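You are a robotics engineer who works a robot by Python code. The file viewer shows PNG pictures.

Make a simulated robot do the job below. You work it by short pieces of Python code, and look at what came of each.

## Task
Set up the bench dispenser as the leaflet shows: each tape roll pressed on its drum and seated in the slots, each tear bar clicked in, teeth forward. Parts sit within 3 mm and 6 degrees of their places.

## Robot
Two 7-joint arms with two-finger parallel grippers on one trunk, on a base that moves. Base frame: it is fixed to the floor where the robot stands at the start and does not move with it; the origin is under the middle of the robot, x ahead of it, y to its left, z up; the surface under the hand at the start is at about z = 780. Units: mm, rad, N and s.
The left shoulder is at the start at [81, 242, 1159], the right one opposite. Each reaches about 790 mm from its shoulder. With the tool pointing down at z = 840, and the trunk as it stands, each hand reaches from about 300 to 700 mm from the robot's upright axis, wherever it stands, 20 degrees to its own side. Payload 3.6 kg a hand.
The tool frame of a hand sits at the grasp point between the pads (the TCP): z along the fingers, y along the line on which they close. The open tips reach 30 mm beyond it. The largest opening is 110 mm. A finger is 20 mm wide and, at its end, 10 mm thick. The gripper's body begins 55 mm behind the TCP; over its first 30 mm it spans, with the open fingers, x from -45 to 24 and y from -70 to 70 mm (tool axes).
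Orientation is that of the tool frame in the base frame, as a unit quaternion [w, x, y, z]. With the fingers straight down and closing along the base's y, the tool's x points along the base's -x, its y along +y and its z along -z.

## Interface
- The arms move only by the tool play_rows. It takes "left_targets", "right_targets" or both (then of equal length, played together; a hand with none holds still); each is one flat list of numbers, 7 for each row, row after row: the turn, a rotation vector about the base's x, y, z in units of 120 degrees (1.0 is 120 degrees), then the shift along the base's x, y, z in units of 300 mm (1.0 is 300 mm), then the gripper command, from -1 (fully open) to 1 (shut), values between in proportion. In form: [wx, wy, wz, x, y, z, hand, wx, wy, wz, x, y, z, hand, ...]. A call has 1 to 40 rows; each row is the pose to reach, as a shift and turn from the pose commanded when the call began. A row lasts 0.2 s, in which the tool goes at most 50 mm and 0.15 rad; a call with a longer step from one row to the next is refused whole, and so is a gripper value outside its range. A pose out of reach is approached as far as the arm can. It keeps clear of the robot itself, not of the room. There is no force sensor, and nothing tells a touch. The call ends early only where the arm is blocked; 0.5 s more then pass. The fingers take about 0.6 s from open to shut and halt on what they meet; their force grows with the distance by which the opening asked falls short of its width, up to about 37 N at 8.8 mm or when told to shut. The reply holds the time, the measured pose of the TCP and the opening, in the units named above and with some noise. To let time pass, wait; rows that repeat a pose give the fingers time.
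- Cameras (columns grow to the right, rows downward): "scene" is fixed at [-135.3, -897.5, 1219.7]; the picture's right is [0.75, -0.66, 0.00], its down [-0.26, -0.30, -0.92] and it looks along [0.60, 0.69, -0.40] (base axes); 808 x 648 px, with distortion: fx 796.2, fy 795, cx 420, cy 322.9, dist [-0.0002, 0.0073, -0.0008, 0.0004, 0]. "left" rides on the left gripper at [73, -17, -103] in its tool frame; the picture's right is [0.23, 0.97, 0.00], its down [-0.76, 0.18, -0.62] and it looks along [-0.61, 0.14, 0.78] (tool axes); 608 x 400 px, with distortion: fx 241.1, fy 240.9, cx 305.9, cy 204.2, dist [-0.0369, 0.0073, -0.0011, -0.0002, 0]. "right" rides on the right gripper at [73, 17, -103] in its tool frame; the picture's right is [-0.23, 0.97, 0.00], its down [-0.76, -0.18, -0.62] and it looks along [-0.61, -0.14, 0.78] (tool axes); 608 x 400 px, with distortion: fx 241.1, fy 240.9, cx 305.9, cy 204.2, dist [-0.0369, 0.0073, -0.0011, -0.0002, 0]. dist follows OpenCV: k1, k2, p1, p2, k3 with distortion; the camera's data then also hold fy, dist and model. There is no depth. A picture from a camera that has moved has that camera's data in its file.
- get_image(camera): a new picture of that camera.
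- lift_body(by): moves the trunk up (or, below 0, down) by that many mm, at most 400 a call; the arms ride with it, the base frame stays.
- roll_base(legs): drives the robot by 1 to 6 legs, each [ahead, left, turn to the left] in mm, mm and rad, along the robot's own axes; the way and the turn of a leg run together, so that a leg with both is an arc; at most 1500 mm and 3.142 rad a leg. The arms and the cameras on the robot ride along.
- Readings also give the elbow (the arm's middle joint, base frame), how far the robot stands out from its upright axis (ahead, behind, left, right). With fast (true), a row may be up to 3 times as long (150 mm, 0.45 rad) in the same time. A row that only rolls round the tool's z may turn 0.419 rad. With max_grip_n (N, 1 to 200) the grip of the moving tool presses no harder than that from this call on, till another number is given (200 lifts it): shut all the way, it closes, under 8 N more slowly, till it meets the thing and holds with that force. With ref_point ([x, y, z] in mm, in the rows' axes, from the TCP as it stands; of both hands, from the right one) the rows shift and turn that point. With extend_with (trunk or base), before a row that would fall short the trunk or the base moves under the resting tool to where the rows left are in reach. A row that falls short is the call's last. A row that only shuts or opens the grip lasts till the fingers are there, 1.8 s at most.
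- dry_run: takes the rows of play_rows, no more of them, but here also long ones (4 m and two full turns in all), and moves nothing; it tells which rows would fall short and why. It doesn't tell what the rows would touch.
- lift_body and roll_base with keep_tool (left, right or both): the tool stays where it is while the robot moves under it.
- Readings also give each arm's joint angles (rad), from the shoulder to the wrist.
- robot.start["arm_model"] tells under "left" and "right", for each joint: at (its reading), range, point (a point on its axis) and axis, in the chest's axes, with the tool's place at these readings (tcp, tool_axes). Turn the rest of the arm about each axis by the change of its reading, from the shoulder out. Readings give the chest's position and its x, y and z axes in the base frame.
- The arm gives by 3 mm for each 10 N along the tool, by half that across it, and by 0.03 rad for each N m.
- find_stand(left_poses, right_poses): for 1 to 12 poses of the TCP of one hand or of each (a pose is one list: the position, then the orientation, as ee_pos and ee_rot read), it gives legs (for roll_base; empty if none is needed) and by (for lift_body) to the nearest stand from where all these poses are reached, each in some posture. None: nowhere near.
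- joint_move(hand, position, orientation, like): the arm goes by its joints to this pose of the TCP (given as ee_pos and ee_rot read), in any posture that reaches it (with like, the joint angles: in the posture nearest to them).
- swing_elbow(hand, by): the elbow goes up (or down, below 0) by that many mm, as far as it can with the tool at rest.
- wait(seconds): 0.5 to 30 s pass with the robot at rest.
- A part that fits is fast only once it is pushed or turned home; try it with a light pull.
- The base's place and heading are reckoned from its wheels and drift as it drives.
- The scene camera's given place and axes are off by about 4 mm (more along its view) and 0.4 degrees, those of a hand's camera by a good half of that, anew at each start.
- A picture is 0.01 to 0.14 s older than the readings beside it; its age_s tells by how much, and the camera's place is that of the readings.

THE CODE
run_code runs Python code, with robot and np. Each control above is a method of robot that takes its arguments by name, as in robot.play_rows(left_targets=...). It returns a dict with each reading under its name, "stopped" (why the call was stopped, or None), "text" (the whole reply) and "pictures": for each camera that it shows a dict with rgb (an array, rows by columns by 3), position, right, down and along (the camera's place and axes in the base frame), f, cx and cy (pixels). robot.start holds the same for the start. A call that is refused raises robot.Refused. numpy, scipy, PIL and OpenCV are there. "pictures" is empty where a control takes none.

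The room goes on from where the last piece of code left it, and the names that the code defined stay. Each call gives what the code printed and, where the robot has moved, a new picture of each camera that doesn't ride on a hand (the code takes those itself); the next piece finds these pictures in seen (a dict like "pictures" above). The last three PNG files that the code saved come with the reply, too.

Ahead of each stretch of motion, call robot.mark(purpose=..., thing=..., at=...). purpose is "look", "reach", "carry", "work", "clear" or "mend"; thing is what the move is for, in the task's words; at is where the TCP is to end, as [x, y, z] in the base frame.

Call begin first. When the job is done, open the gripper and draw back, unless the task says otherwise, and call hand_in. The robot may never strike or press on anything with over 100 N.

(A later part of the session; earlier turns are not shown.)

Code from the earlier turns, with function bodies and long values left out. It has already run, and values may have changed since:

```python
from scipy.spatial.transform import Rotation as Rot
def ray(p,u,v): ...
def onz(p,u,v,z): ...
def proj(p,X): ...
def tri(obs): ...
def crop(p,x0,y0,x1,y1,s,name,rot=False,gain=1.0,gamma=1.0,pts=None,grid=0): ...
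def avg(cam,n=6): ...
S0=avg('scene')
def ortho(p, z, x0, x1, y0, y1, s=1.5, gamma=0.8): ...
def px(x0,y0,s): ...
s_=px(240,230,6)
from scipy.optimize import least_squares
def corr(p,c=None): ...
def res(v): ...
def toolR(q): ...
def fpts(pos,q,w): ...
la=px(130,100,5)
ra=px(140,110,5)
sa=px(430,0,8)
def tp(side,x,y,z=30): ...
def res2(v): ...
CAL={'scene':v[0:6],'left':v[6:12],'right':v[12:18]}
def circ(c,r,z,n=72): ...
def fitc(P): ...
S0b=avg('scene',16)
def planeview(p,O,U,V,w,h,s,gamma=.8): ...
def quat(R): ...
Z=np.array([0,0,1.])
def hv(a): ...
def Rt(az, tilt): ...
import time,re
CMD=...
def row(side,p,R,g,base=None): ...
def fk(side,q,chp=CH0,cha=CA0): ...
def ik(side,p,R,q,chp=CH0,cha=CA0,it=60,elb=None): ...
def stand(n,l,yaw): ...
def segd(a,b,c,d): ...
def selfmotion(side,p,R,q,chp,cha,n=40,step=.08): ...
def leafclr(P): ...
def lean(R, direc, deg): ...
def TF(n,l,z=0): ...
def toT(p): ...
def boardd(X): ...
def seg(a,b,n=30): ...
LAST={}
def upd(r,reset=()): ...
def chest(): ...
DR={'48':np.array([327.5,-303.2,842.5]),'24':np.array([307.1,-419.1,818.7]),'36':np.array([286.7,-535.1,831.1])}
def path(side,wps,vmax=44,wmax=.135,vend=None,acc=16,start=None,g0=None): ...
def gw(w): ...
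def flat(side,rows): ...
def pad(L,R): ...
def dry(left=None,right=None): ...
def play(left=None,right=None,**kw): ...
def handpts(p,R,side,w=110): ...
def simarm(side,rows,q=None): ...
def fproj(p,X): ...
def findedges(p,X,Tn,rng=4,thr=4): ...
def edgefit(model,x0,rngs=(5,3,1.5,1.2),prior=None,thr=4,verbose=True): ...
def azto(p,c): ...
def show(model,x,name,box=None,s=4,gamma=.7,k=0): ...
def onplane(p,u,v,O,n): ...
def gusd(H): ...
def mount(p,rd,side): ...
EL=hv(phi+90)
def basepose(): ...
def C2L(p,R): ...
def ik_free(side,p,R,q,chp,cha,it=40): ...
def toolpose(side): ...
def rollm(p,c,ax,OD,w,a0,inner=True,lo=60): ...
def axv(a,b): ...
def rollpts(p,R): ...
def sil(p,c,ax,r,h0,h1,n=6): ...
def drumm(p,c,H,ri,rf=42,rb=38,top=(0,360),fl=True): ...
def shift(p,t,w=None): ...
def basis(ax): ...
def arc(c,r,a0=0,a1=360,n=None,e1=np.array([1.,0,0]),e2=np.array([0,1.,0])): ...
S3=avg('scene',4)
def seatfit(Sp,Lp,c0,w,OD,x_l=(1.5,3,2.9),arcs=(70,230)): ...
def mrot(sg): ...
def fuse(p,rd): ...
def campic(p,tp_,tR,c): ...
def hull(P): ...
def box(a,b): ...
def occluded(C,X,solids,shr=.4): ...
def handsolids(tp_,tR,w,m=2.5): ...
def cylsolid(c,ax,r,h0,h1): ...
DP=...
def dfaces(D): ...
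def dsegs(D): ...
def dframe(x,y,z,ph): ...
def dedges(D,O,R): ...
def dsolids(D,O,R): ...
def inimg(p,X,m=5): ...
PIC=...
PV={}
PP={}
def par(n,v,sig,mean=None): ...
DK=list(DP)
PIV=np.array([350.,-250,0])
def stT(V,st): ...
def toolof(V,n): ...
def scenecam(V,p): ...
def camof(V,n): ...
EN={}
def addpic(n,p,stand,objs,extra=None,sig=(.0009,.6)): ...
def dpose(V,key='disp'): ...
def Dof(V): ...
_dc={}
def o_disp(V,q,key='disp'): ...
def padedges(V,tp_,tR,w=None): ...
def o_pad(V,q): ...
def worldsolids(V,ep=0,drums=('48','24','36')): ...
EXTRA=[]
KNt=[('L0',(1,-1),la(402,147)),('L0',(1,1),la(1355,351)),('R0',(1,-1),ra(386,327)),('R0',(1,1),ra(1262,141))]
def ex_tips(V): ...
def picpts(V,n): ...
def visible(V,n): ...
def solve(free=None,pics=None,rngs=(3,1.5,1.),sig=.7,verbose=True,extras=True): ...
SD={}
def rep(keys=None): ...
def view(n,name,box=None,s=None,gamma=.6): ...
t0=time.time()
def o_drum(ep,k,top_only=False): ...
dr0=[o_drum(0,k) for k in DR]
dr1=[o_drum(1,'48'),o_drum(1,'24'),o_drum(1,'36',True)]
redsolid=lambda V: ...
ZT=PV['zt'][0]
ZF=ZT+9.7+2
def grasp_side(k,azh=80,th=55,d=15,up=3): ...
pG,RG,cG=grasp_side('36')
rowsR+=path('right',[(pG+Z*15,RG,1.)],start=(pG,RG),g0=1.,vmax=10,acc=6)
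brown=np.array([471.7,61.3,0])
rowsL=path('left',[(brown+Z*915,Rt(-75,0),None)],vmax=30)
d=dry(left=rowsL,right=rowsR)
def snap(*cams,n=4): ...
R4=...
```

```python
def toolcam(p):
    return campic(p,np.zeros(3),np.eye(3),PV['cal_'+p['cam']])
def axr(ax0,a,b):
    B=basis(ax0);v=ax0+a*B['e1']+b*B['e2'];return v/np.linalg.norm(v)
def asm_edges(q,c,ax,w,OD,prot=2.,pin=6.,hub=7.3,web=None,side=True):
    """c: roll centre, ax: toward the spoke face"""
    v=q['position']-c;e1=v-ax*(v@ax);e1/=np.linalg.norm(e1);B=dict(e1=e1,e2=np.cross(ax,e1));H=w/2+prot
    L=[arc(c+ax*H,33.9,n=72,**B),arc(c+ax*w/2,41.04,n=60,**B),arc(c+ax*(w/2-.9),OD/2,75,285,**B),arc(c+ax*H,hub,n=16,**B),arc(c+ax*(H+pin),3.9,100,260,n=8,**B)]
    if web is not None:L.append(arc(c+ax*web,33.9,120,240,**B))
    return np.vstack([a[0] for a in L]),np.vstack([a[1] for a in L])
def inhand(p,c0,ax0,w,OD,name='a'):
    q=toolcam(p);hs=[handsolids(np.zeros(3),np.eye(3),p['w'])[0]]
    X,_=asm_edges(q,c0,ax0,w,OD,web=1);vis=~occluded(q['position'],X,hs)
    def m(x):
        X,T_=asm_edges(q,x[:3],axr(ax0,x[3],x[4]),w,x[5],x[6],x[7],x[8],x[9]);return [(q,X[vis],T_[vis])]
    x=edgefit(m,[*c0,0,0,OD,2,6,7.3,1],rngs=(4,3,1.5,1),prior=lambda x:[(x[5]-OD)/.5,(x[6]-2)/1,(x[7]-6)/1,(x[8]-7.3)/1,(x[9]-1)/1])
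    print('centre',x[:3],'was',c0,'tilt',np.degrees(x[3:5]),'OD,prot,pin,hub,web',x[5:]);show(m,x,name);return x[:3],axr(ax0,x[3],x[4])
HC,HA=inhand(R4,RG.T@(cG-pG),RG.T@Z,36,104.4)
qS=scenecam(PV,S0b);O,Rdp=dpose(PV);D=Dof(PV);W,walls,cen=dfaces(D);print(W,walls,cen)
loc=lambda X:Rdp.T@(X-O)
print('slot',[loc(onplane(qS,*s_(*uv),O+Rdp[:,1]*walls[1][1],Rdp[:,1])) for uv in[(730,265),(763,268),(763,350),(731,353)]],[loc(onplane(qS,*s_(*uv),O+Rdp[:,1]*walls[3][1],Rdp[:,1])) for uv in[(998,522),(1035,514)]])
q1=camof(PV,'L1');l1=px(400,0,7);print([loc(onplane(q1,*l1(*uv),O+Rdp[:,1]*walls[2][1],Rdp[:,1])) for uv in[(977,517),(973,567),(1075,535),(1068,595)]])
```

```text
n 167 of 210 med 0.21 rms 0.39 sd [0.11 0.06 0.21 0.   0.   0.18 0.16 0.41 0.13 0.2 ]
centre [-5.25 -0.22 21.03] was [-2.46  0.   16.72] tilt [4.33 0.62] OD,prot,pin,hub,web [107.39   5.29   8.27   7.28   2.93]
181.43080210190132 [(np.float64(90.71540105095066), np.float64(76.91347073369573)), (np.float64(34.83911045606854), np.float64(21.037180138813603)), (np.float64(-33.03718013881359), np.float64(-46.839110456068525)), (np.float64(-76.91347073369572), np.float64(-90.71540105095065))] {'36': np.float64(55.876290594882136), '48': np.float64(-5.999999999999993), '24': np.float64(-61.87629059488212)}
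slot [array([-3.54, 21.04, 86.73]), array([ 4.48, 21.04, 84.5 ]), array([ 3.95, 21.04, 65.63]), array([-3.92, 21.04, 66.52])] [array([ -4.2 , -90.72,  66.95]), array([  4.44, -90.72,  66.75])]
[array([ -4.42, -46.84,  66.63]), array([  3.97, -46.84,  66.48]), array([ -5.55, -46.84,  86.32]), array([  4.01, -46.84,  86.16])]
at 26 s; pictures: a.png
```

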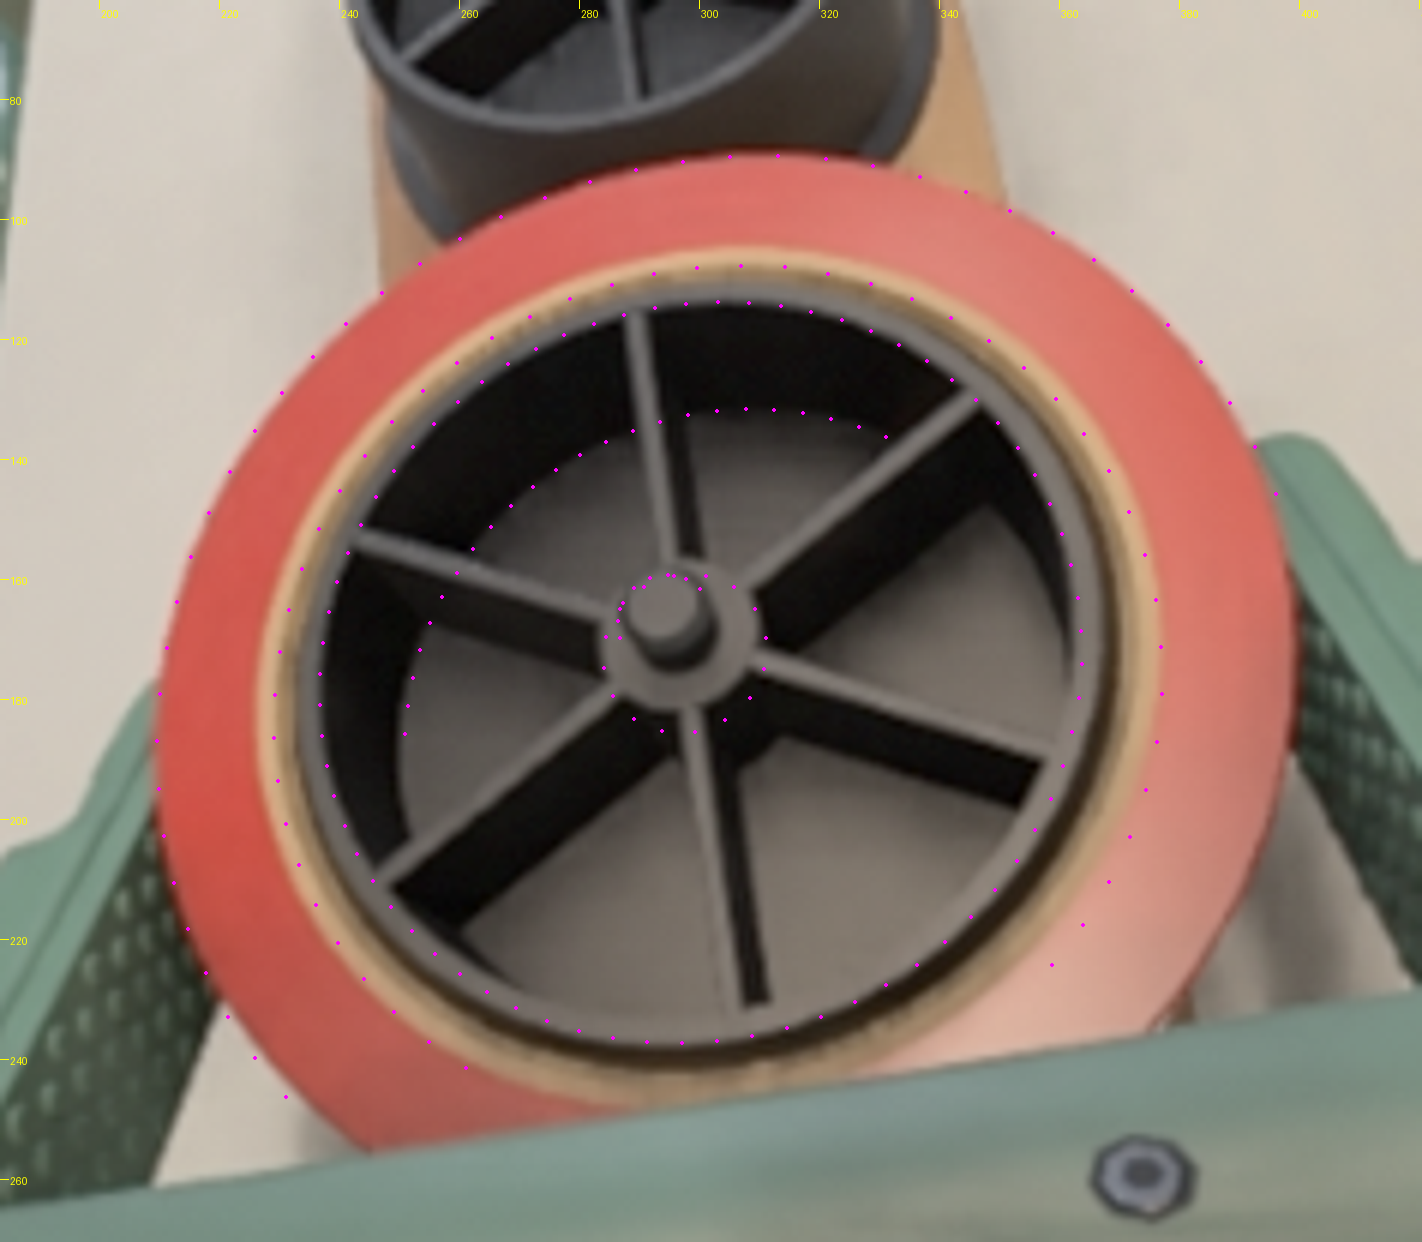

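```python
def inhand(p,c0,ax0,w,OD,name='a',prot0=2.):
    q=toolcam(p);hs=[handsolids(np.zeros(3),np.eye(3),p['w'])[0]]
    def m1(x):
        c=x[:3];ax=ax0;v=q['position']-c;e1=v-ax*(v@ax);e1/=np.linalg.norm(e1);B=dict(e1=e1,e2=np.cross(ax,e1))
        return [(q,*arc(c+ax*(w/2-.9),OD/2,85,275,**B)),(q,*arc(c+ax*(w/2+prot0),6.8,n=20,**B))]
    c1=edgefit(m1,c0,rngs=(5,3,1.5))
    X,_=asm_edges(q,c1,ax0,w,OD,web=1);vis=~occluded(q['position'],X,hs)
    def m(x):
        X,T_=asm_edges(q,x[:3],axr(ax0,x[3],x[4]),w,x[5],x[6],x[7],x[8],x[9]);return [(q,X[vis],T_[vis])]
    x=edgefit(m,[*c1,0,0,OD,prot0,5.5,6.8,.8],rngs=(1.5,1.2,1,1),prior=lambda x:[(x[5]-OD)/.2,(x[6]-prot0)/.5,(x[7]-5.5)/1,(x[8]-6.8)/.5,(x[9]-.8)/.5])
    print('centre',x[:3],'stage1',c1,'was',c0,'tilt',np.degrees(x[3:5]),'OD,prot,pin,hub,web',x[5:]);show(m,x,name);return x[:3],axr(ax0,x[3],x[4])
HC,HA=inhand(R4,RG.T@(cG-pG),RG.T@Z,36,104.4)
```

```text
n 58 of 58 med 0.27 rms 0.48 sd [0.1  0.13 0.29]
n 207 of 212 med 0.1 rms 0.22 sd [0.07 0.03 0.11 0.   0.   0.12 0.1  0.32 0.08 0.16]
centre [-2.43 -0.23 19.4 ] stage1 [-2.32 -0.08 19.22] was [-2.46  0.   16.72] tilt [ 0.37 -0.14] OD,prot,pin,hub,web [104.36   1.7    4.67   7.03   0.99]
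at 26 s; pictures: a.png
```

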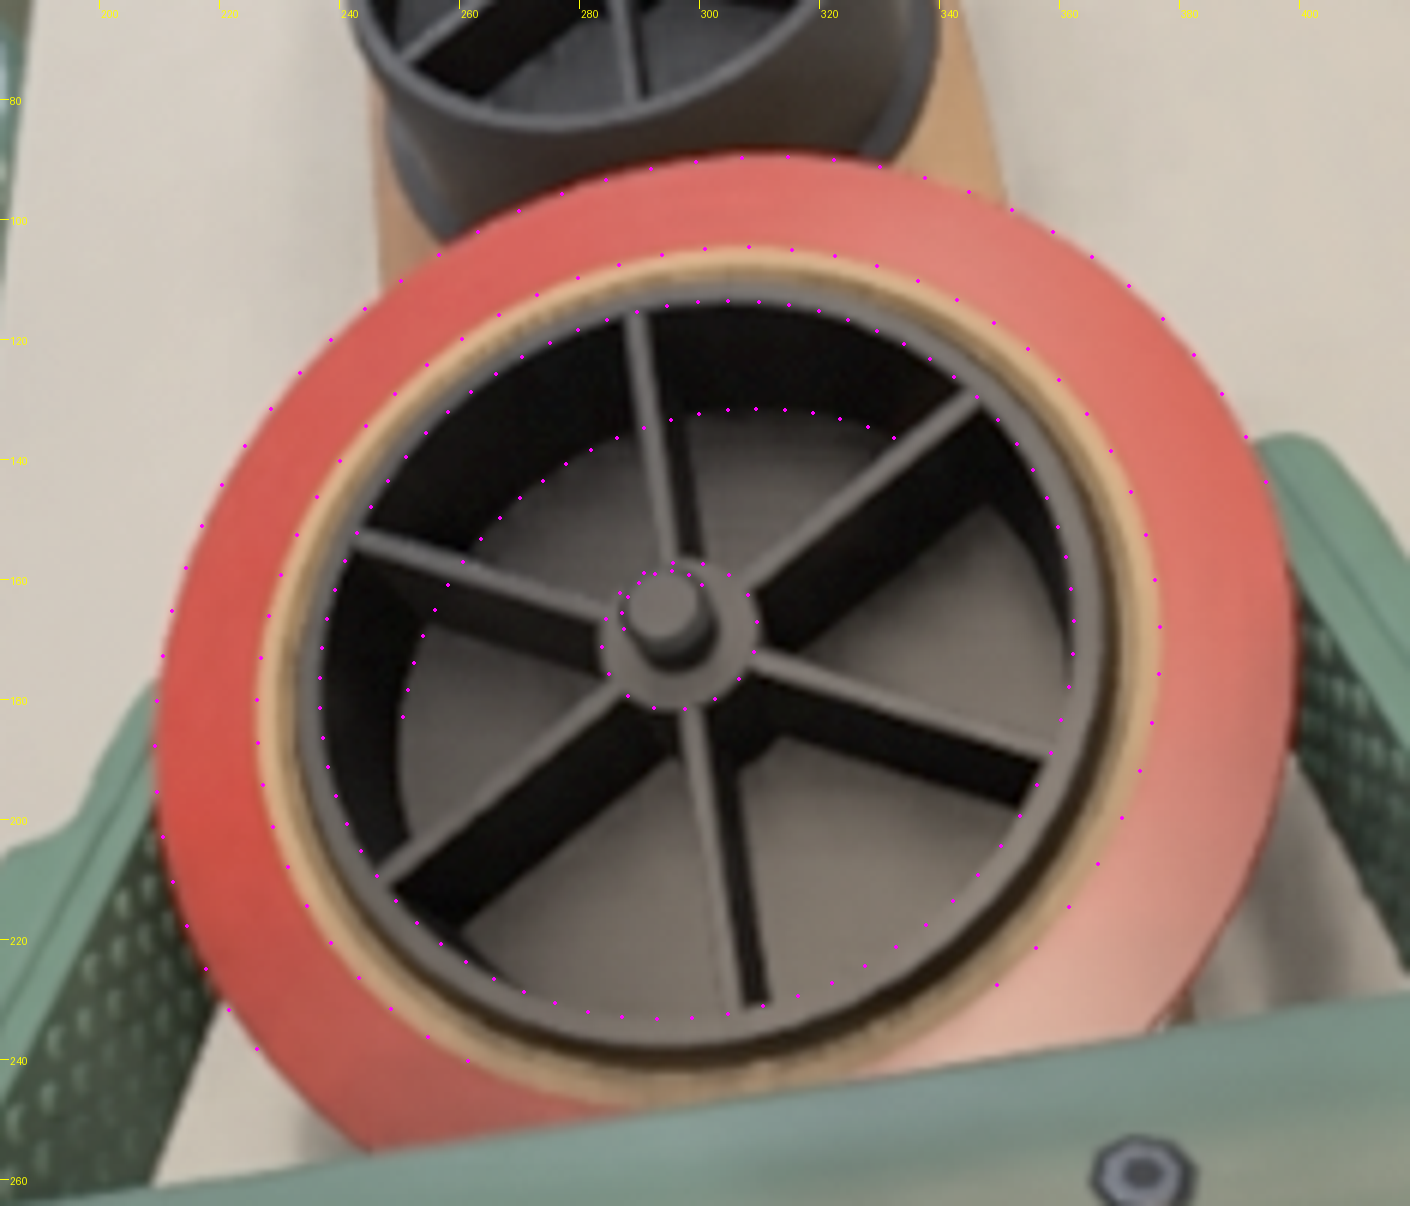

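```python
ZAX=70.6
def bay(k,V=None,key='disp'):
    V=V or PV;O,R=dpose(V,key);return O+R@np.array([0,dfaces(Dof(V))[2][k],ZAX]),R
def align(a,b):
    v=np.cross(a,b);return Rot.from_rotvec(v/np.linalg.norm(v)*np.arccos(np.clip(a@b,-1,1))).as_matrix() if np.linalg.norm(v)>1e-9 else np.eye(3)
def insert_pose(k,HC,HA,h,th=55):
    c,Rb=bay(k);R=Rt(PV['disp'][2]+90,90-th);R=align(R@HA,-Rb[:,1])@R;return c+Z*h-R@HC,R
def asmpts(p,R,HC,HA,w,r=52.3):
    c=p+R@HC;ax=R@HA;return np.vstack([arc(c+ax*h,r,n=24,**basis(ax))[0] for h in(-w/2,w/2)]+[c+ax*(w/2+7),c-ax*(w/2+7)])
def soldist(X,sol): return min(((X@E[:,:3].T+E[:,3]).max(1)).min() for E in sol)
pI,RI=insert_pose('36',HC,HA,68)
def cpose(c,R): return (np.array(c,float)-R@HC,R,None)
c0=CMD['right'][0]+RG@HC;cb=bay('36')[0]
rowsR=path('right',[cpose(c0+Z*55+hv(60)*25,Rt(-85,-48)),cpose([345,-370,945],Rt(-15,-12)),cpose(cb+Z*125-EL*55,Rt(60,27)),cpose(cb+Z*112,RI),(pI,RI,None)],vend=8,wmax=.145)
so=worldsolids(PV,1,('48','24'))
for (p,R,g),(q,e,P) in zip(rowsR,simarm('right',rowsR)):
    A_=asmpts(p,R,HC,HA,36);H_=handpts(p,R,'right',103)
    print((p+R@HC).round(),'roll',round(soldist(A_,so)),'hand',round(soldist(H_,so)),'leaf',round(boardd(np.vstack([A_,H_])).min()),q.round(1))
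print(dry(right=rowsR))
```

```text
[ 285. -534.  834.] roll 24 hand 70 leaf 77 [ 0.5  1.2 -0.6  1.7  2.6 -1.5  2. ]
[ 290. -526.  853.] roll 17 hand 61 leaf 86 [ 0.6  1.2 -0.6  1.7  2.5 -1.6  2. ]
[ 295. -515.  878.] roll 35 hand 60 leaf 93 [ 0.7  1.1 -0.7  1.8  2.6 -1.8  2.2]
[ 300. -500.  886.] roll 40 hand 56 leaf 98 [ 0.8  1.1 -0.7  1.8  2.5 -1.9  2.2]
[ 304. -485.  892.] roll 44 hand 58 leaf 103 [ 0.9  1.  -0.8  1.8  2.5 -2.   2.2]
[ 309. -470.  899.] roll 47 hand 62 leaf 110 [ 0.9  1.  -0.8  1.9  2.5 -2.   2.3]
[ 314. -455.  906.] roll 51 hand 68 leaf 116 [ 1.   0.9 -0.9  1.9  2.5 -2.1  2.3]
[ 319. -440.  912.] roll 51 hand 66 leaf 121 [ 1.1  0.8 -0.9  1.9  2.5 -2.2  2.3]
[ 324. -425.  919.] roll 43 hand 69 leaf 125 [ 1.2  0.8 -1.   1.9  2.5 -2.3  2.3]
[ 330. -410.  926.] roll 42 hand 75 leaf 130 [ 1.2  0.7 -1.   1.9  2.5 -2.3  2.4]
[ 335. -395.  933.] roll 45 hand 82 leaf 135 [ 1.3  0.6 -1.1  2.   2.5 -2.4  2.4]
[ 341. -380.  940.] roll 51 hand 86 leaf 139 [ 1.4  0.6 -1.2  2.   2.5 -2.4  2.4]
[ 349. -361.  946.] roll 55 hand 82 leaf 142 [ 1.4  0.5 -1.2  2.   2.5 -2.5  2.3]
[ 359. -339.  949.] roll 56 hand 70 leaf 140 [ 1.4  0.4 -1.1  2.   2.5 -2.5  2.3]
[ 369. -317.  951.] roll 57 hand 74 leaf 136 [ 1.3  0.4 -1.1  2.   2.4 -2.5  2.2]
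[ 379. -294.  954.] roll 52 hand 78 leaf 130 [ 1.3  0.3 -1.1  1.9  2.4 -2.6  2.1]
[ 388. -272.  957.] roll 46 hand 82 leaf 124 [ 1.2  0.2 -1.   1.9  2.3 -2.6  2. ]
[ 398. -249.  960.] roll 34 hand 72 leaf 117 [ 1.2  0.1 -1.   1.9  2.2 -2.7  1.9]
[ 407. -226.  963.] roll 37 hand 72 leaf 116 [ 1.1  0.  -0.9  1.9  2.2 -2.7  1.8]
[ 416. -204.  967.] roll 40 hand 76 leaf 125 [ 1.1 -0.1 -0.8  1.9  2.1 -2.8  1.6]
[ 426. -181.  970.] roll 43 hand 80 leaf 135 [ 1.  -0.2 -0.8  1.8  2.  -2.8  1.5]
[ 434. -158.  973.] roll 47 hand 85 leaf 151 [ 0.9 -0.3 -0.7  1.8  1.8 -2.8  1.2]
[ 443. -135.  976.] roll 50 hand 89 leaf 167 [ 0.8 -0.4 -0.6  1.7  1.6 -2.7  0.9]
[ 446. -116.  971.] roll 46 hand 84 leaf 174 [ 0.9 -0.4 -0.7  1.7  1.5 -2.5  0.6]
[448. -99. 967.] roll 43 hand 80 leaf 180 [ 0.9 -0.4 -0.7  1.6  1.5 -2.4  0.4]
[450. -85. 963.] roll 39 hand 76 leaf 182 [ 0.9 -0.4 -0.7  1.5  1.5 -2.3  0.3]
[451. -82. 942.] roll 19 hand 55 leaf 171 [ 0.9 -0.4 -0.7  1.5  1.5 -2.2  0.2]
[451. -82. 927.] roll 5 hand 45 leaf 165 [ 0.8 -0.4 -0.7  1.5  1.4 -2.2  0.1]
[451. -82. 919.] roll 3 hand 41 leaf 161 [ 0.8 -0.4 -0.7  1.5  1.4 -2.2  0.1]
right hand would fall short: row 27, 28, 29 (row 27: joint 5, 7 at its end (1 is at the shoulder); short by 7.0 mm and 2.234 rad; another posture of the arm reaches the last pose; with extend_with the robot looks for a place from which the rows are in reach)
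at 26 s; pictures: scene
```

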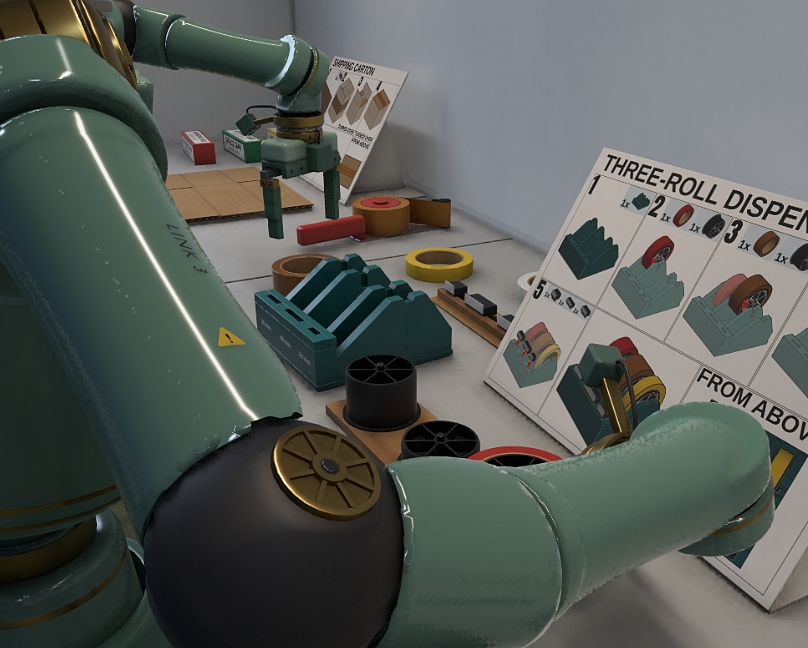

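```python
def flat(side,rows):
    out=[];prev=np.zeros(3)
    for p,R,g in rows:
        r=np.array(row(side,p,R,g));v=r[:3]*np.radians(120);n=np.linalg.norm(v)
        if n>1e-6:
            v2=v*(n-2*np.pi)/n
            if np.linalg.norm(v2-prev)<np.linalg.norm(v-prev):v=v2
        prev=v;r[:3]=v/np.radians(120);out+=[float(a) for a in r]
    return out
def Rroll(az,tilt,roll):
    return Rt(az+180,-tilt)@Rot.from_euler('z',roll,degrees=True).as_matrix()
print(Rroll(80,45,-90)[:,0],Rroll(80,45,90)[:,0])
def carry_rows(k,HC,HA,h=68):
    pI,RI=insert_pose(k,HC,HA,h);cp=lambda c,R:(np.array(c,float)-R@HC,R,None)
    c0=CMD['right'][0]+CMD['right'][1]@HC;cb=bay(k)[0];top=cb+Z*112
    mid=(c0+cb)/2;mid[2]=955
    return path('right',[cp(c0+Z*62+hv(60)*15,Rroll(78,52,-25)),cp(mid,Rroll(75,45,-95)),cp(top+Z*10-EL*35,Rroll(80,37,-160)),cp(top,RI),(pI,RI,None)],vend=8,wmax=.145)
def check(rows,HC,HA,w,so):
    for (p,R,g),(q,e,P) in zip(rows,simarm('right',rows)):
        A_=asmpts(p,R,HC,HA,w);H_=handpts(p,R,'right',103)
        print((p+R@HC).round(),'roll',round(soldist(A_,so)),'hand',round(soldist(H_,so)),'leaf',round(boardd(np.vstack([A_,H_])).min()),q.round(1),P[3].round())
rowsR=carry_rows('36',HC,HA);check(rowsR,HC,HA,36,so)
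print(dry(right=rowsR))
```

```text
[-0.98  0.17  0.  ] [ 0.98 -0.17  0.  ]
[ 284. -536.  831.] roll 27 hand 73 leaf 78 [ 0.4  1.2 -0.6  1.7  2.6 -1.5  1.9] [ -24. -694. 1034.]
[ 286. -533.  846.] roll 23 hand 68 leaf 87 [ 0.4  1.2 -0.5  1.8  2.5 -1.5  1.8] [ -26. -696. 1040.]
[ 288. -529.  866.] roll 25 hand 63 leaf 100 [ 0.4  1.2 -0.5  1.8  2.5 -1.5  1.8] [ -29. -699. 1049.]
[ 291. -522.  886.] roll 38 hand 69 leaf 112 [ 0.4  1.2 -0.5  1.9  2.5 -1.4  1.7] [ -30. -701. 1054.]
[ 300. -498.  894.] roll 38 hand 55 leaf 117 [ 0.4  1.2 -0.5  2.   2.4 -1.4  1.7] [ -20. -698. 1043.]
[ 309. -473.  902.] roll 41 hand 42 leaf 123 [ 0.5  1.1 -0.5  2.   2.4 -1.5  1.7] [  -7. -693. 1030.]
[ 318. -448.  910.] roll 45 hand 46 leaf 128 [ 0.6  1.1 -0.5  2.1  2.3 -1.5  1.7] [   9. -686. 1016.]
[ 327. -423.  918.] roll 44 hand 52 leaf 133 [ 0.6  1.  -0.5  2.1  2.2 -1.5  1.7] [  28. -679. 1004.]
[ 336. -398.  927.] roll 39 hand 58 leaf 136 [ 0.7  0.9 -0.6  2.1  2.1 -1.5  1.7] [  50. -669.  992.]
[ 345. -372.  935.] roll 39 hand 52 leaf 137 [ 0.7  0.8 -0.6  2.2  2.1 -1.6  1.6] [  73. -657.  983.]
[ 354. -347.  943.] roll 46 hand 49 leaf 137 [ 0.8  0.8 -0.6  2.2  2.  -1.6  1.6] [  97. -644.  976.]
[ 363. -322.  951.] roll 54 hand 58 leaf 135 [ 0.8  0.7 -0.7  2.2  2.  -1.6  1.6] [ 121. -629.  971.]
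[ 372. -298.  956.] roll 50 hand 62 leaf 132 [ 0.9  0.6 -0.7  2.2  1.9 -1.7  1.5] [ 144. -612.  967.]
[ 381. -276.  958.] roll 41 hand 65 leaf 126 [ 0.9  0.5 -0.8  2.1  1.9 -1.7  1.4] [ 166. -594.  966.]
[ 390. -253.  961.] roll 34 hand 58 leaf 120 [ 1.   0.4 -0.8  2.1  1.9 -1.8  1.3] [ 186. -574.  966.]
[ 399. -231.  963.] roll 37 hand 46 leaf 119 [ 1.   0.3 -0.8  2.   1.8 -1.8  1.2] [ 204. -554.  968.]
[ 408. -208.  965.] roll 40 hand 48 leaf 121 [ 1.   0.3 -0.9  2.   1.8 -1.8  1.1] [ 220. -533.  971.]
[ 417. -186.  967.] roll 42 hand 54 leaf 128 [ 1.1  0.2 -0.9  1.9  1.8 -1.8  1. ] [ 235. -512.  975.]
[ 426. -164.  969.] roll 45 hand 60 leaf 137 [ 1.1  0.1 -0.9  1.8  1.8 -1.9  0.9] [ 248. -490.  981.]
[ 435. -141.  971.] roll 47 hand 66 leaf 143 [ 1.1  0.  -0.9  1.7  1.8 -1.9  0.8] [ 259. -467.  987.]
[ 444. -119.  973.] roll 49 hand 73 leaf 154 [ 1.1 -0.  -0.9  1.7  1.7 -1.9  0.6] [ 268. -444.  994.]
[ 447. -105.  970.] roll 46 hand 74 leaf 163 [ 1.1 -0.1 -0.9  1.6  1.7 -1.9  0.5] [ 271. -429.  996.]
[449. -93. 967.] roll 43 hand 75 leaf 173 [ 1.1 -0.1 -1.   1.6  1.7 -1.9  0.4] [ 272. -418.  998.]
[450. -84. 963.] roll 39 hand 75 leaf 181 [ 1.1 -0.2 -1.   1.5  1.7 -1.9  0.3] [ 273. -408.  999.]
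[451. -82. 942.] roll 18 hand 55 leaf 171 [ 1.1 -0.2 -1.   1.5  1.6 -1.8  0.2] [ 266. -405.  987.]
[451. -82. 927.] roll 5 hand 45 leaf 165 [ 1.1 -0.2 -1.   1.5  1.6 -1.8  0.2] [ 260. -405.  979.]
[451. -82. 919.] roll 3 hand 41 leaf 161 [ 1.  -0.2 -1.   1.5  1.6 -1.8  0.1] [ 257. -404.  975.]
every row is in reach
at 26 s; pictures: scene
```

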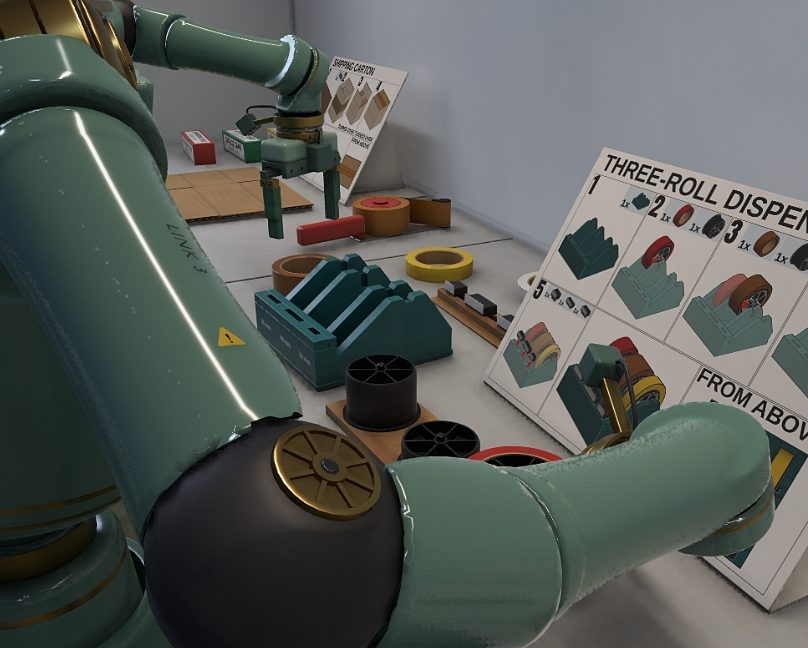

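```python
rowsR=carry_rows('36',HC,HA,75)
robot.mark(purpose='carry',thing='red roll on its drum',at=[float(a) for a in insert_pose('36',HC,HA,0)[0]])
r=play(right=rowsR)
R5,S5=snap('right','scene');crop(R5,0,0,608,400,3,'a',gamma=.7);crop(S5,240,130,500,400,5,'b',gamma=.7)
```

```text
right t 31.8 pos [449.4 -94.9 940.4] err [ 0.94  0.02 -0.36] rot err deg [-0.01  0.11 -0.2 ] w 103.3 q [1.059, -0.157, -0.981, 1.506, 1.573, -1.817, 0.152] elb [257.8, -406.7, 980.7]
at 32 s; pictures: scene, a.png, b.png
```

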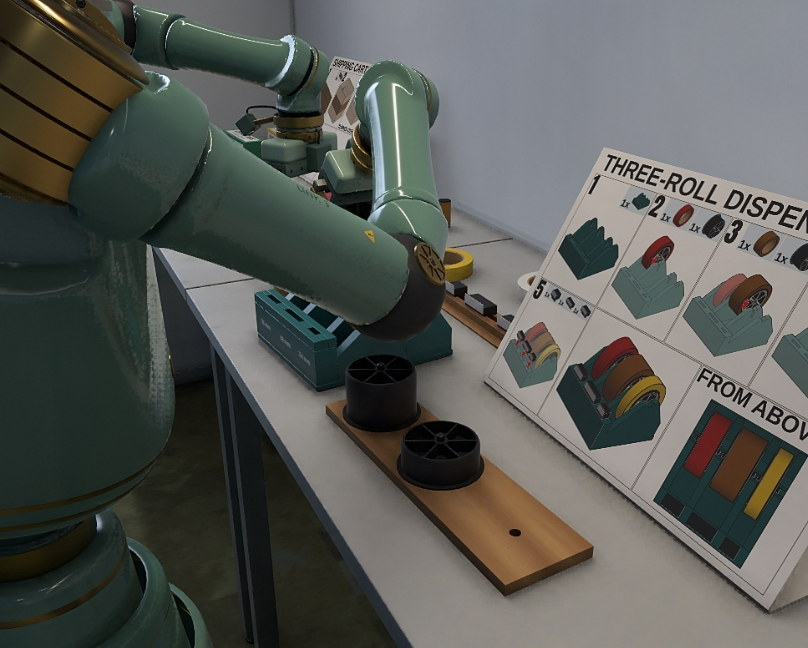

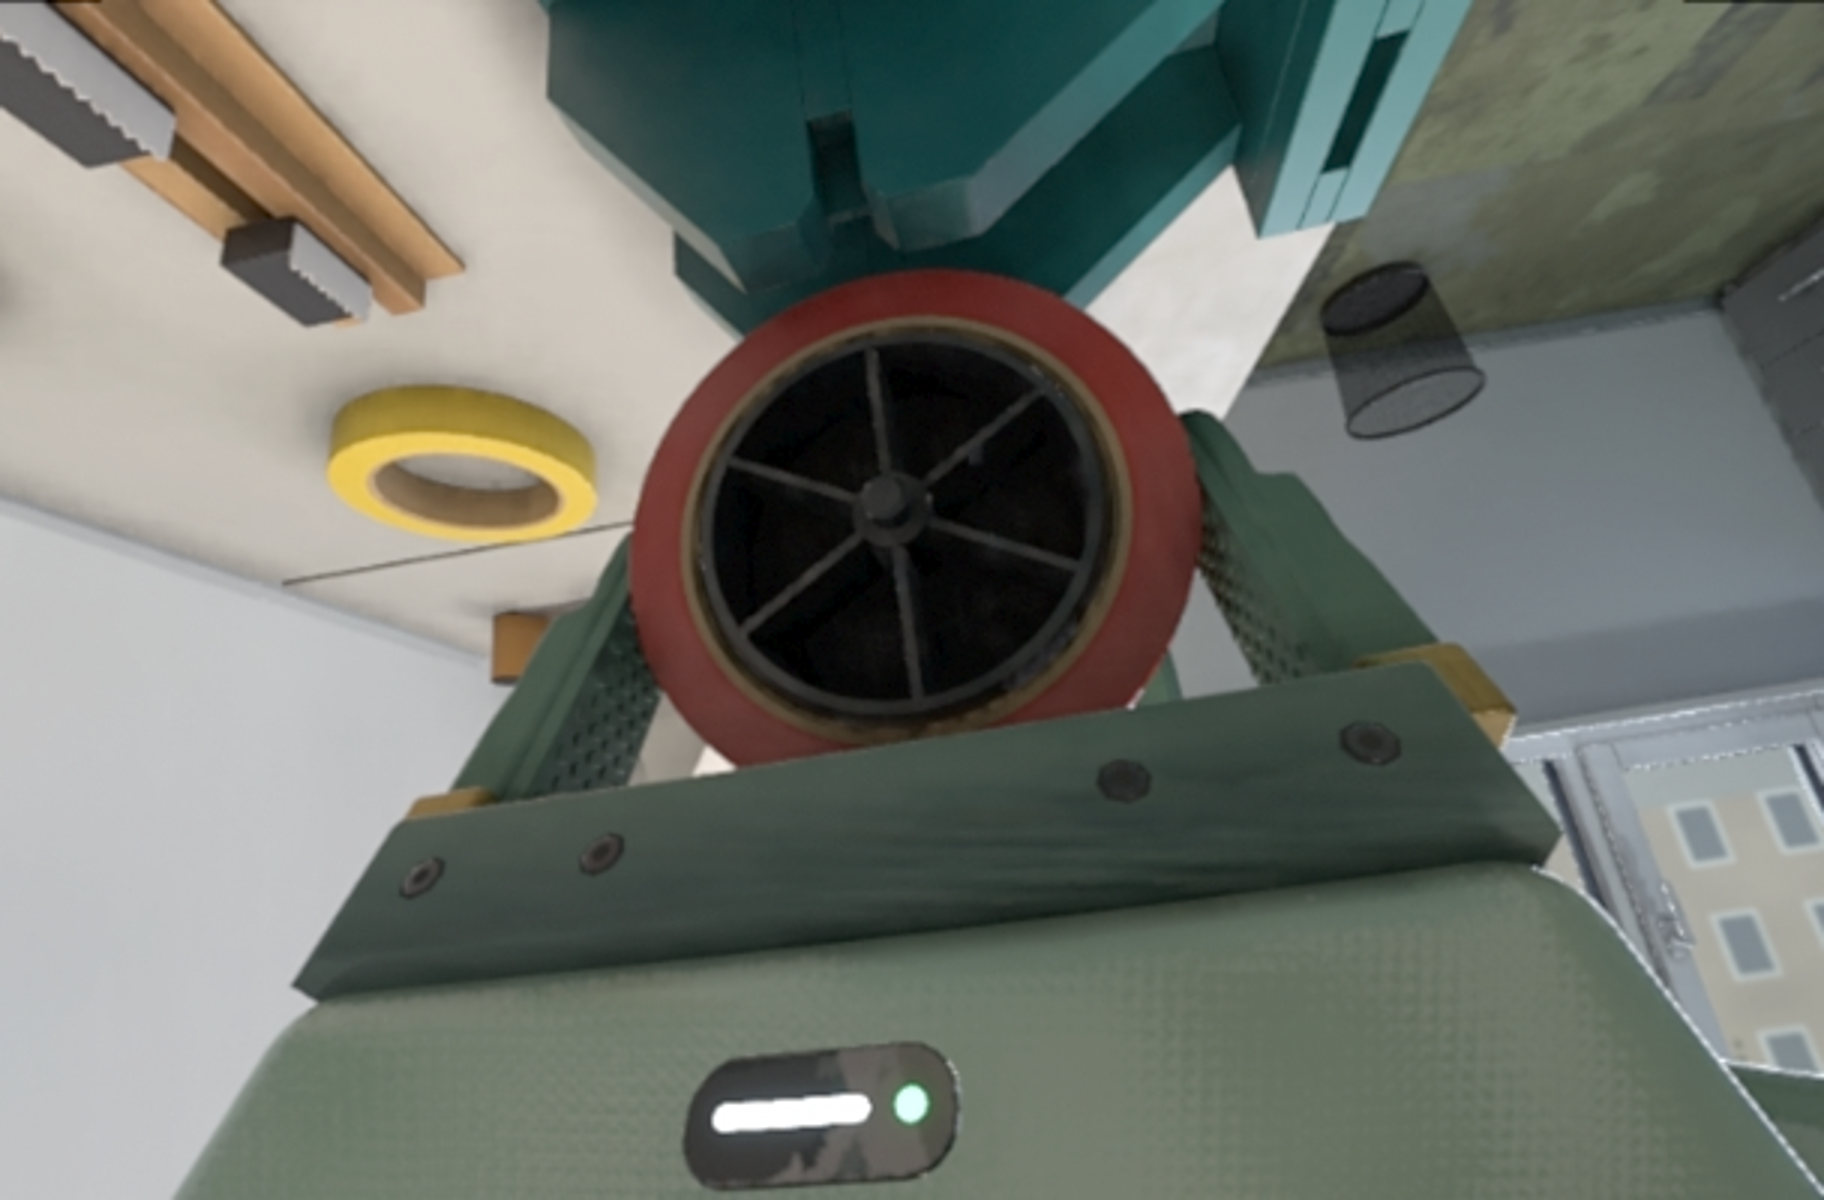

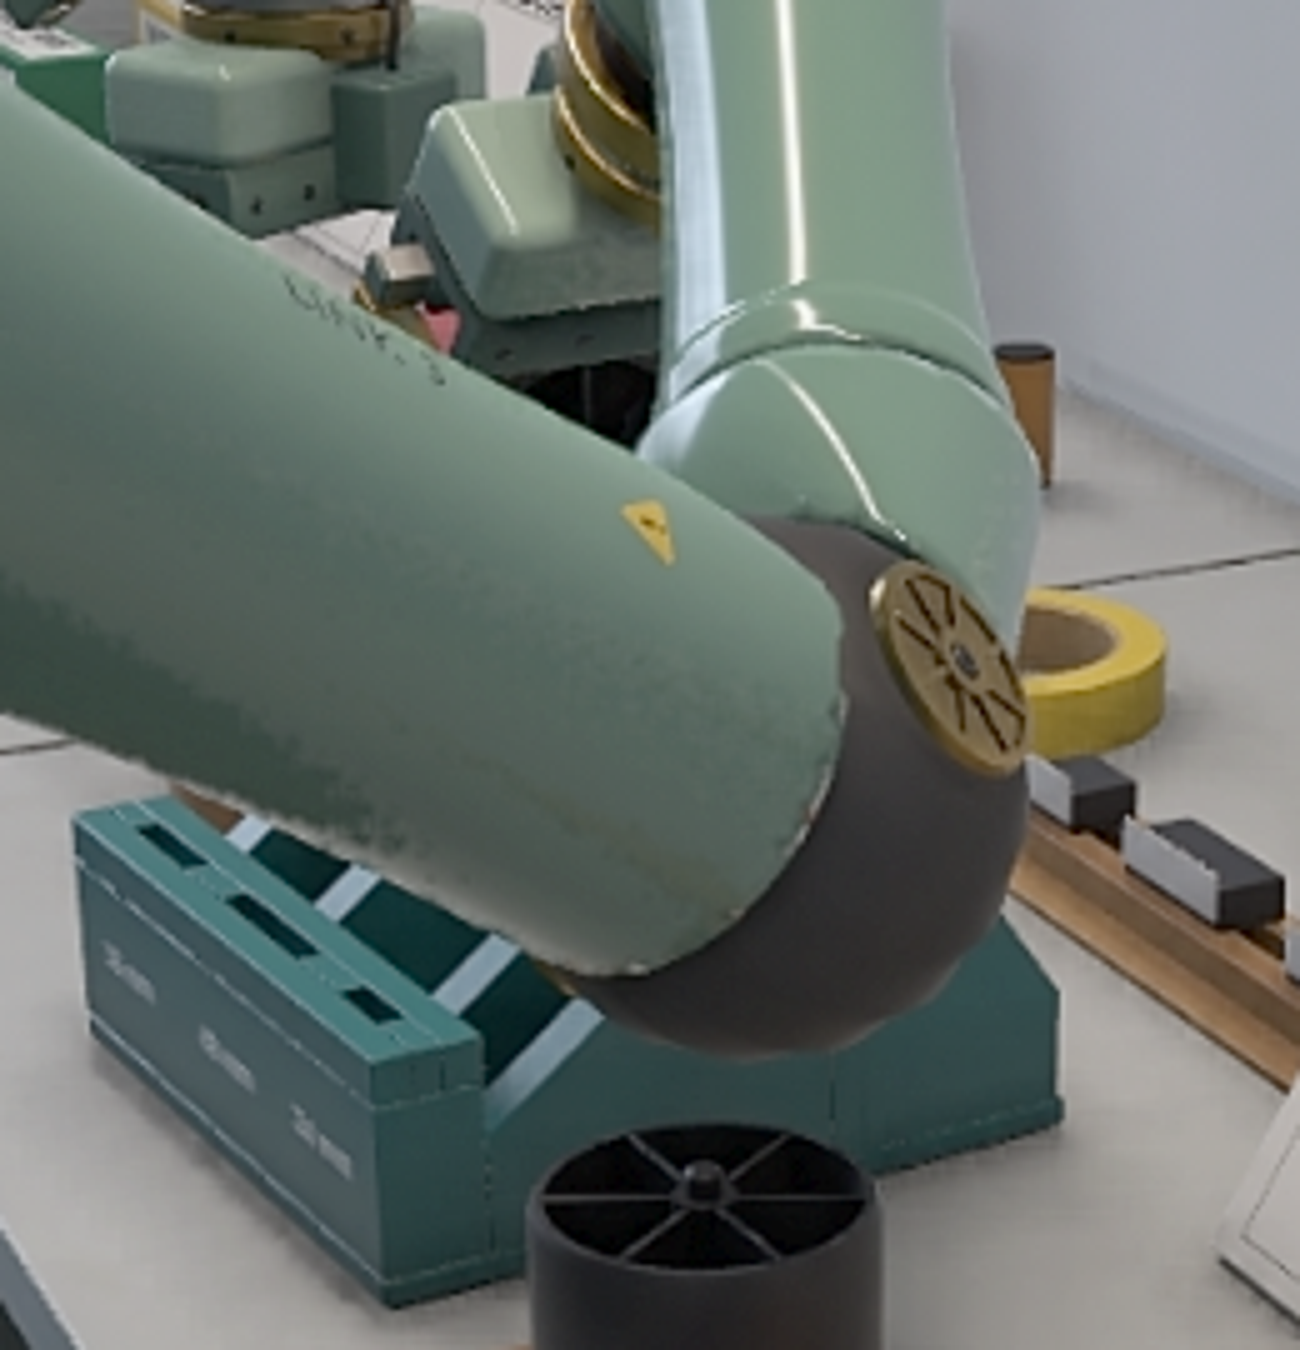

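```python
HC2,HA2=inhand(R5,HC,HA,36,104.4,'b',1.8)
def heldsolid(n,HC,HA,w,r=54):
    def f(V):
        tp_,tR=toolof(V,n);return [cylsolid(tp_+tR@HC,tR@HA,r,-w/2-1,w/2+1)]
    return f
def locate(n,p,extra,objs=None,sig=(.002,3.),rngs=(3,2,1.2,1)):
    addpic(n,p,'C',objs or [o_disp],extra,sig=sig);solve(free=['n_'+n],pics=[n],rngs=rngs,extras=False);rep(['n_'+n])
    tp_,tR=toolof(PV,n);print('true-cmd',tp_-p['cmd'][0],np.degrees(Rot.from_matrix(tR@p['cmd'][1].T).as_rotvec()));return tp_,tR
tp_,tR=locate('R5',R5,heldsolid('R5',HC2,HA2,36))
cb,Rb=bay('36');print('roll in bay frame',Rb.T@(tp_+tR@HC2-cb),'axis',np.degrees(Rb.T@tR@HA2))
view('R5','a')
```

```text
n 55 of 58 med 0.34 rms 0.44 sd [0.11 0.16 0.36]
n 183 of 212 med 0.11 rms 0.22 sd [0.07 0.04 0.12 0.   0.   0.15 0.11 0.33 0.09 0.62]
centre [-2.48 -0.19 19.5 ] stage1 [-2.42 -0.24 19.65] was [-2.43 -0.23 19.4 ] tilt [ 0.08 -0.12] OD,prot,pin,hub,web [104.42   1.9    5.7    7.01   0.09]
{'R5': (145, 154, 0.19)}
n_R5 [ 0.06 -0.02 -0.03  0.09 -1.43 -1.06] +- [0.09 0.07 0.08 0.18 0.22 0.16]
true-cmd [ 0.47 -1.63 -1.19] [ 0.07  0.1  -0.26]
roll in bay frame [ 0.7  -1.42 73.77] axis [ -0.14 -57.3    0.03]
at 32 s; pictures: b.png, a.png
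```

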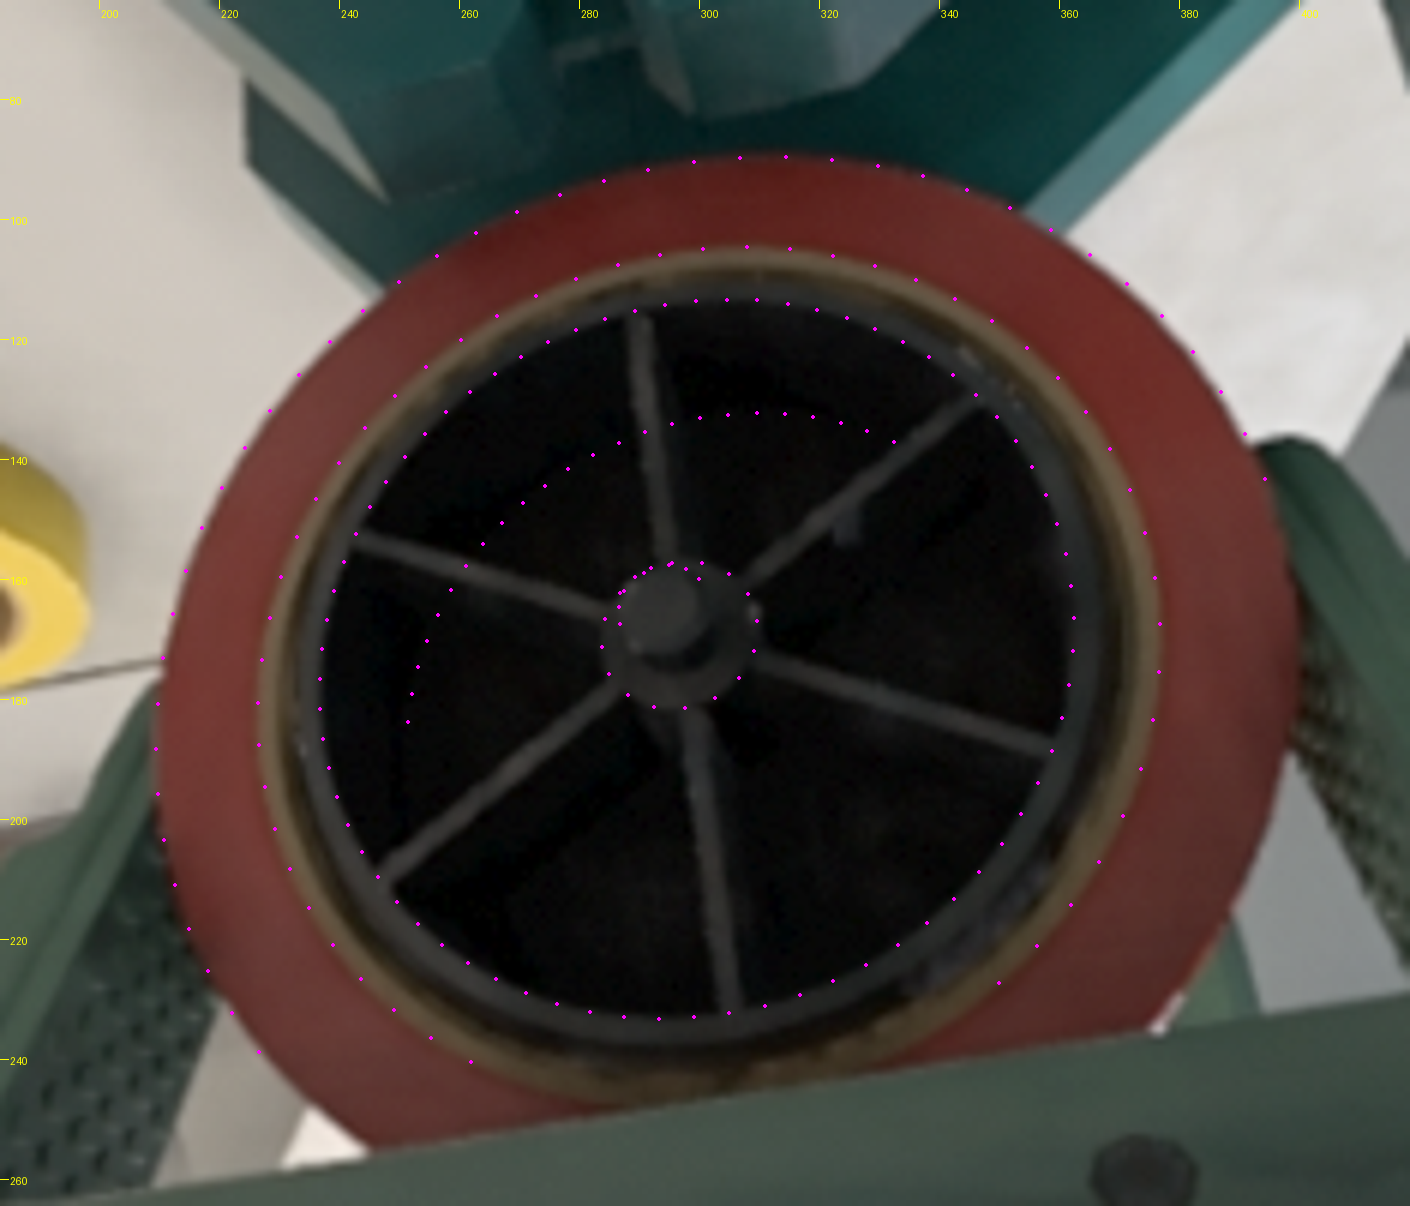

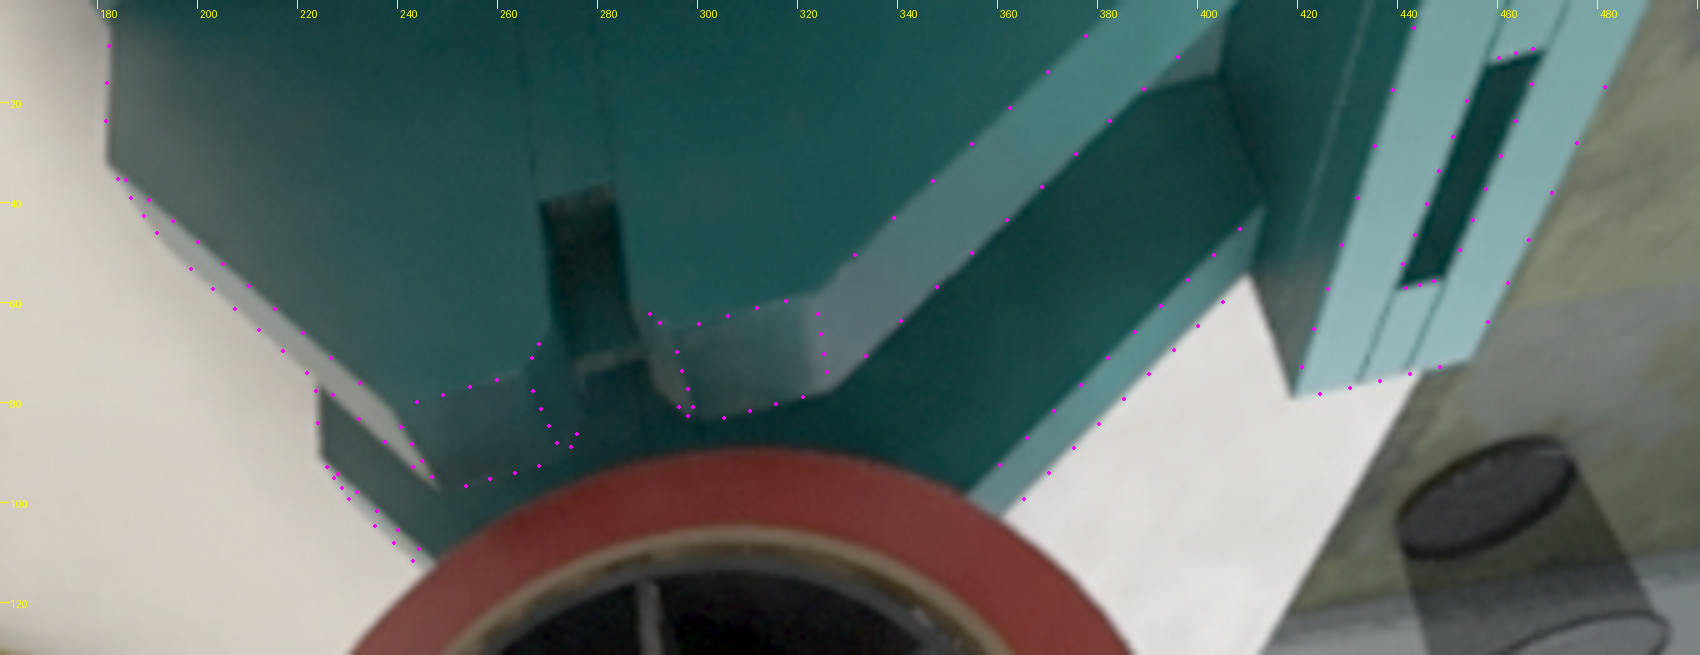

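```python
HC,HA=HC2,HA2
e=Rb.T@(tp_+tR@HC-cb);p0,RI=CMD['right'];pS=p0-Rb@e-Rb[:,1]*.15   # commanded pose for the seat
rows=[(pS+Z*h,RI,1.) for h in(72,68,63,58,53)]
r=play(right=rows)
R6=snap('right');tp_,tR=locate('R6',R6,heldsolid('R6',HC,HA,36));HC2,HA2=inhand(R6,HC,HA,36,104.4,'b',1.8)
print('roll in bay frame',Rb.T@(tp_+tR@HC2-cb),'axis',np.degrees(Rb.T@tR@HA2));view('R6','a')
```

```text
right t 33.1 pos [449.2 -92.9 919.2] err [ 1.24  0.67 -0.79] rot err deg [-0.01  0.11 -0.2 ] w 103.3 q [1.019, -0.155, -0.993, 1.482, 1.524, -1.772, 0.098] elb [254.8, -404.1, 967.3]
{'R6': (149, 153, 0.15)}
n_R6 [ 0.02 -0.03 -0.   -0.16 -1.65 -1.34] +- [0.09 0.07 0.08 0.15 0.2  0.13]
true-cmd [ 0.95 -1.32 -2.38] [ 0.03  0.13 -0.26]
n 47 of 58 med 0.2 rms 0.47 sd [0.09 0.08 0.21]
n 156 of 212 med 0.11 rms 0.26 sd [0.09 0.04 0.12 0.   0.   0.17 0.14 0.33 0.09 0.38]
centre [-2.52 -0.21 19.4 ] stage1 [-2.64 -0.3  19.64] was [-2.48 -0.19 19.5 ] tilt [-0.21  0.11] OD,prot,pin,hub,web [104.22   1.99   5.38   6.96   0.8 ]
roll in bay frame [ 0.44  0.18 51.91] axis [ -0.26 -57.3   -0.14]
at 33 s; pictures: scene, b.png, a.png
```

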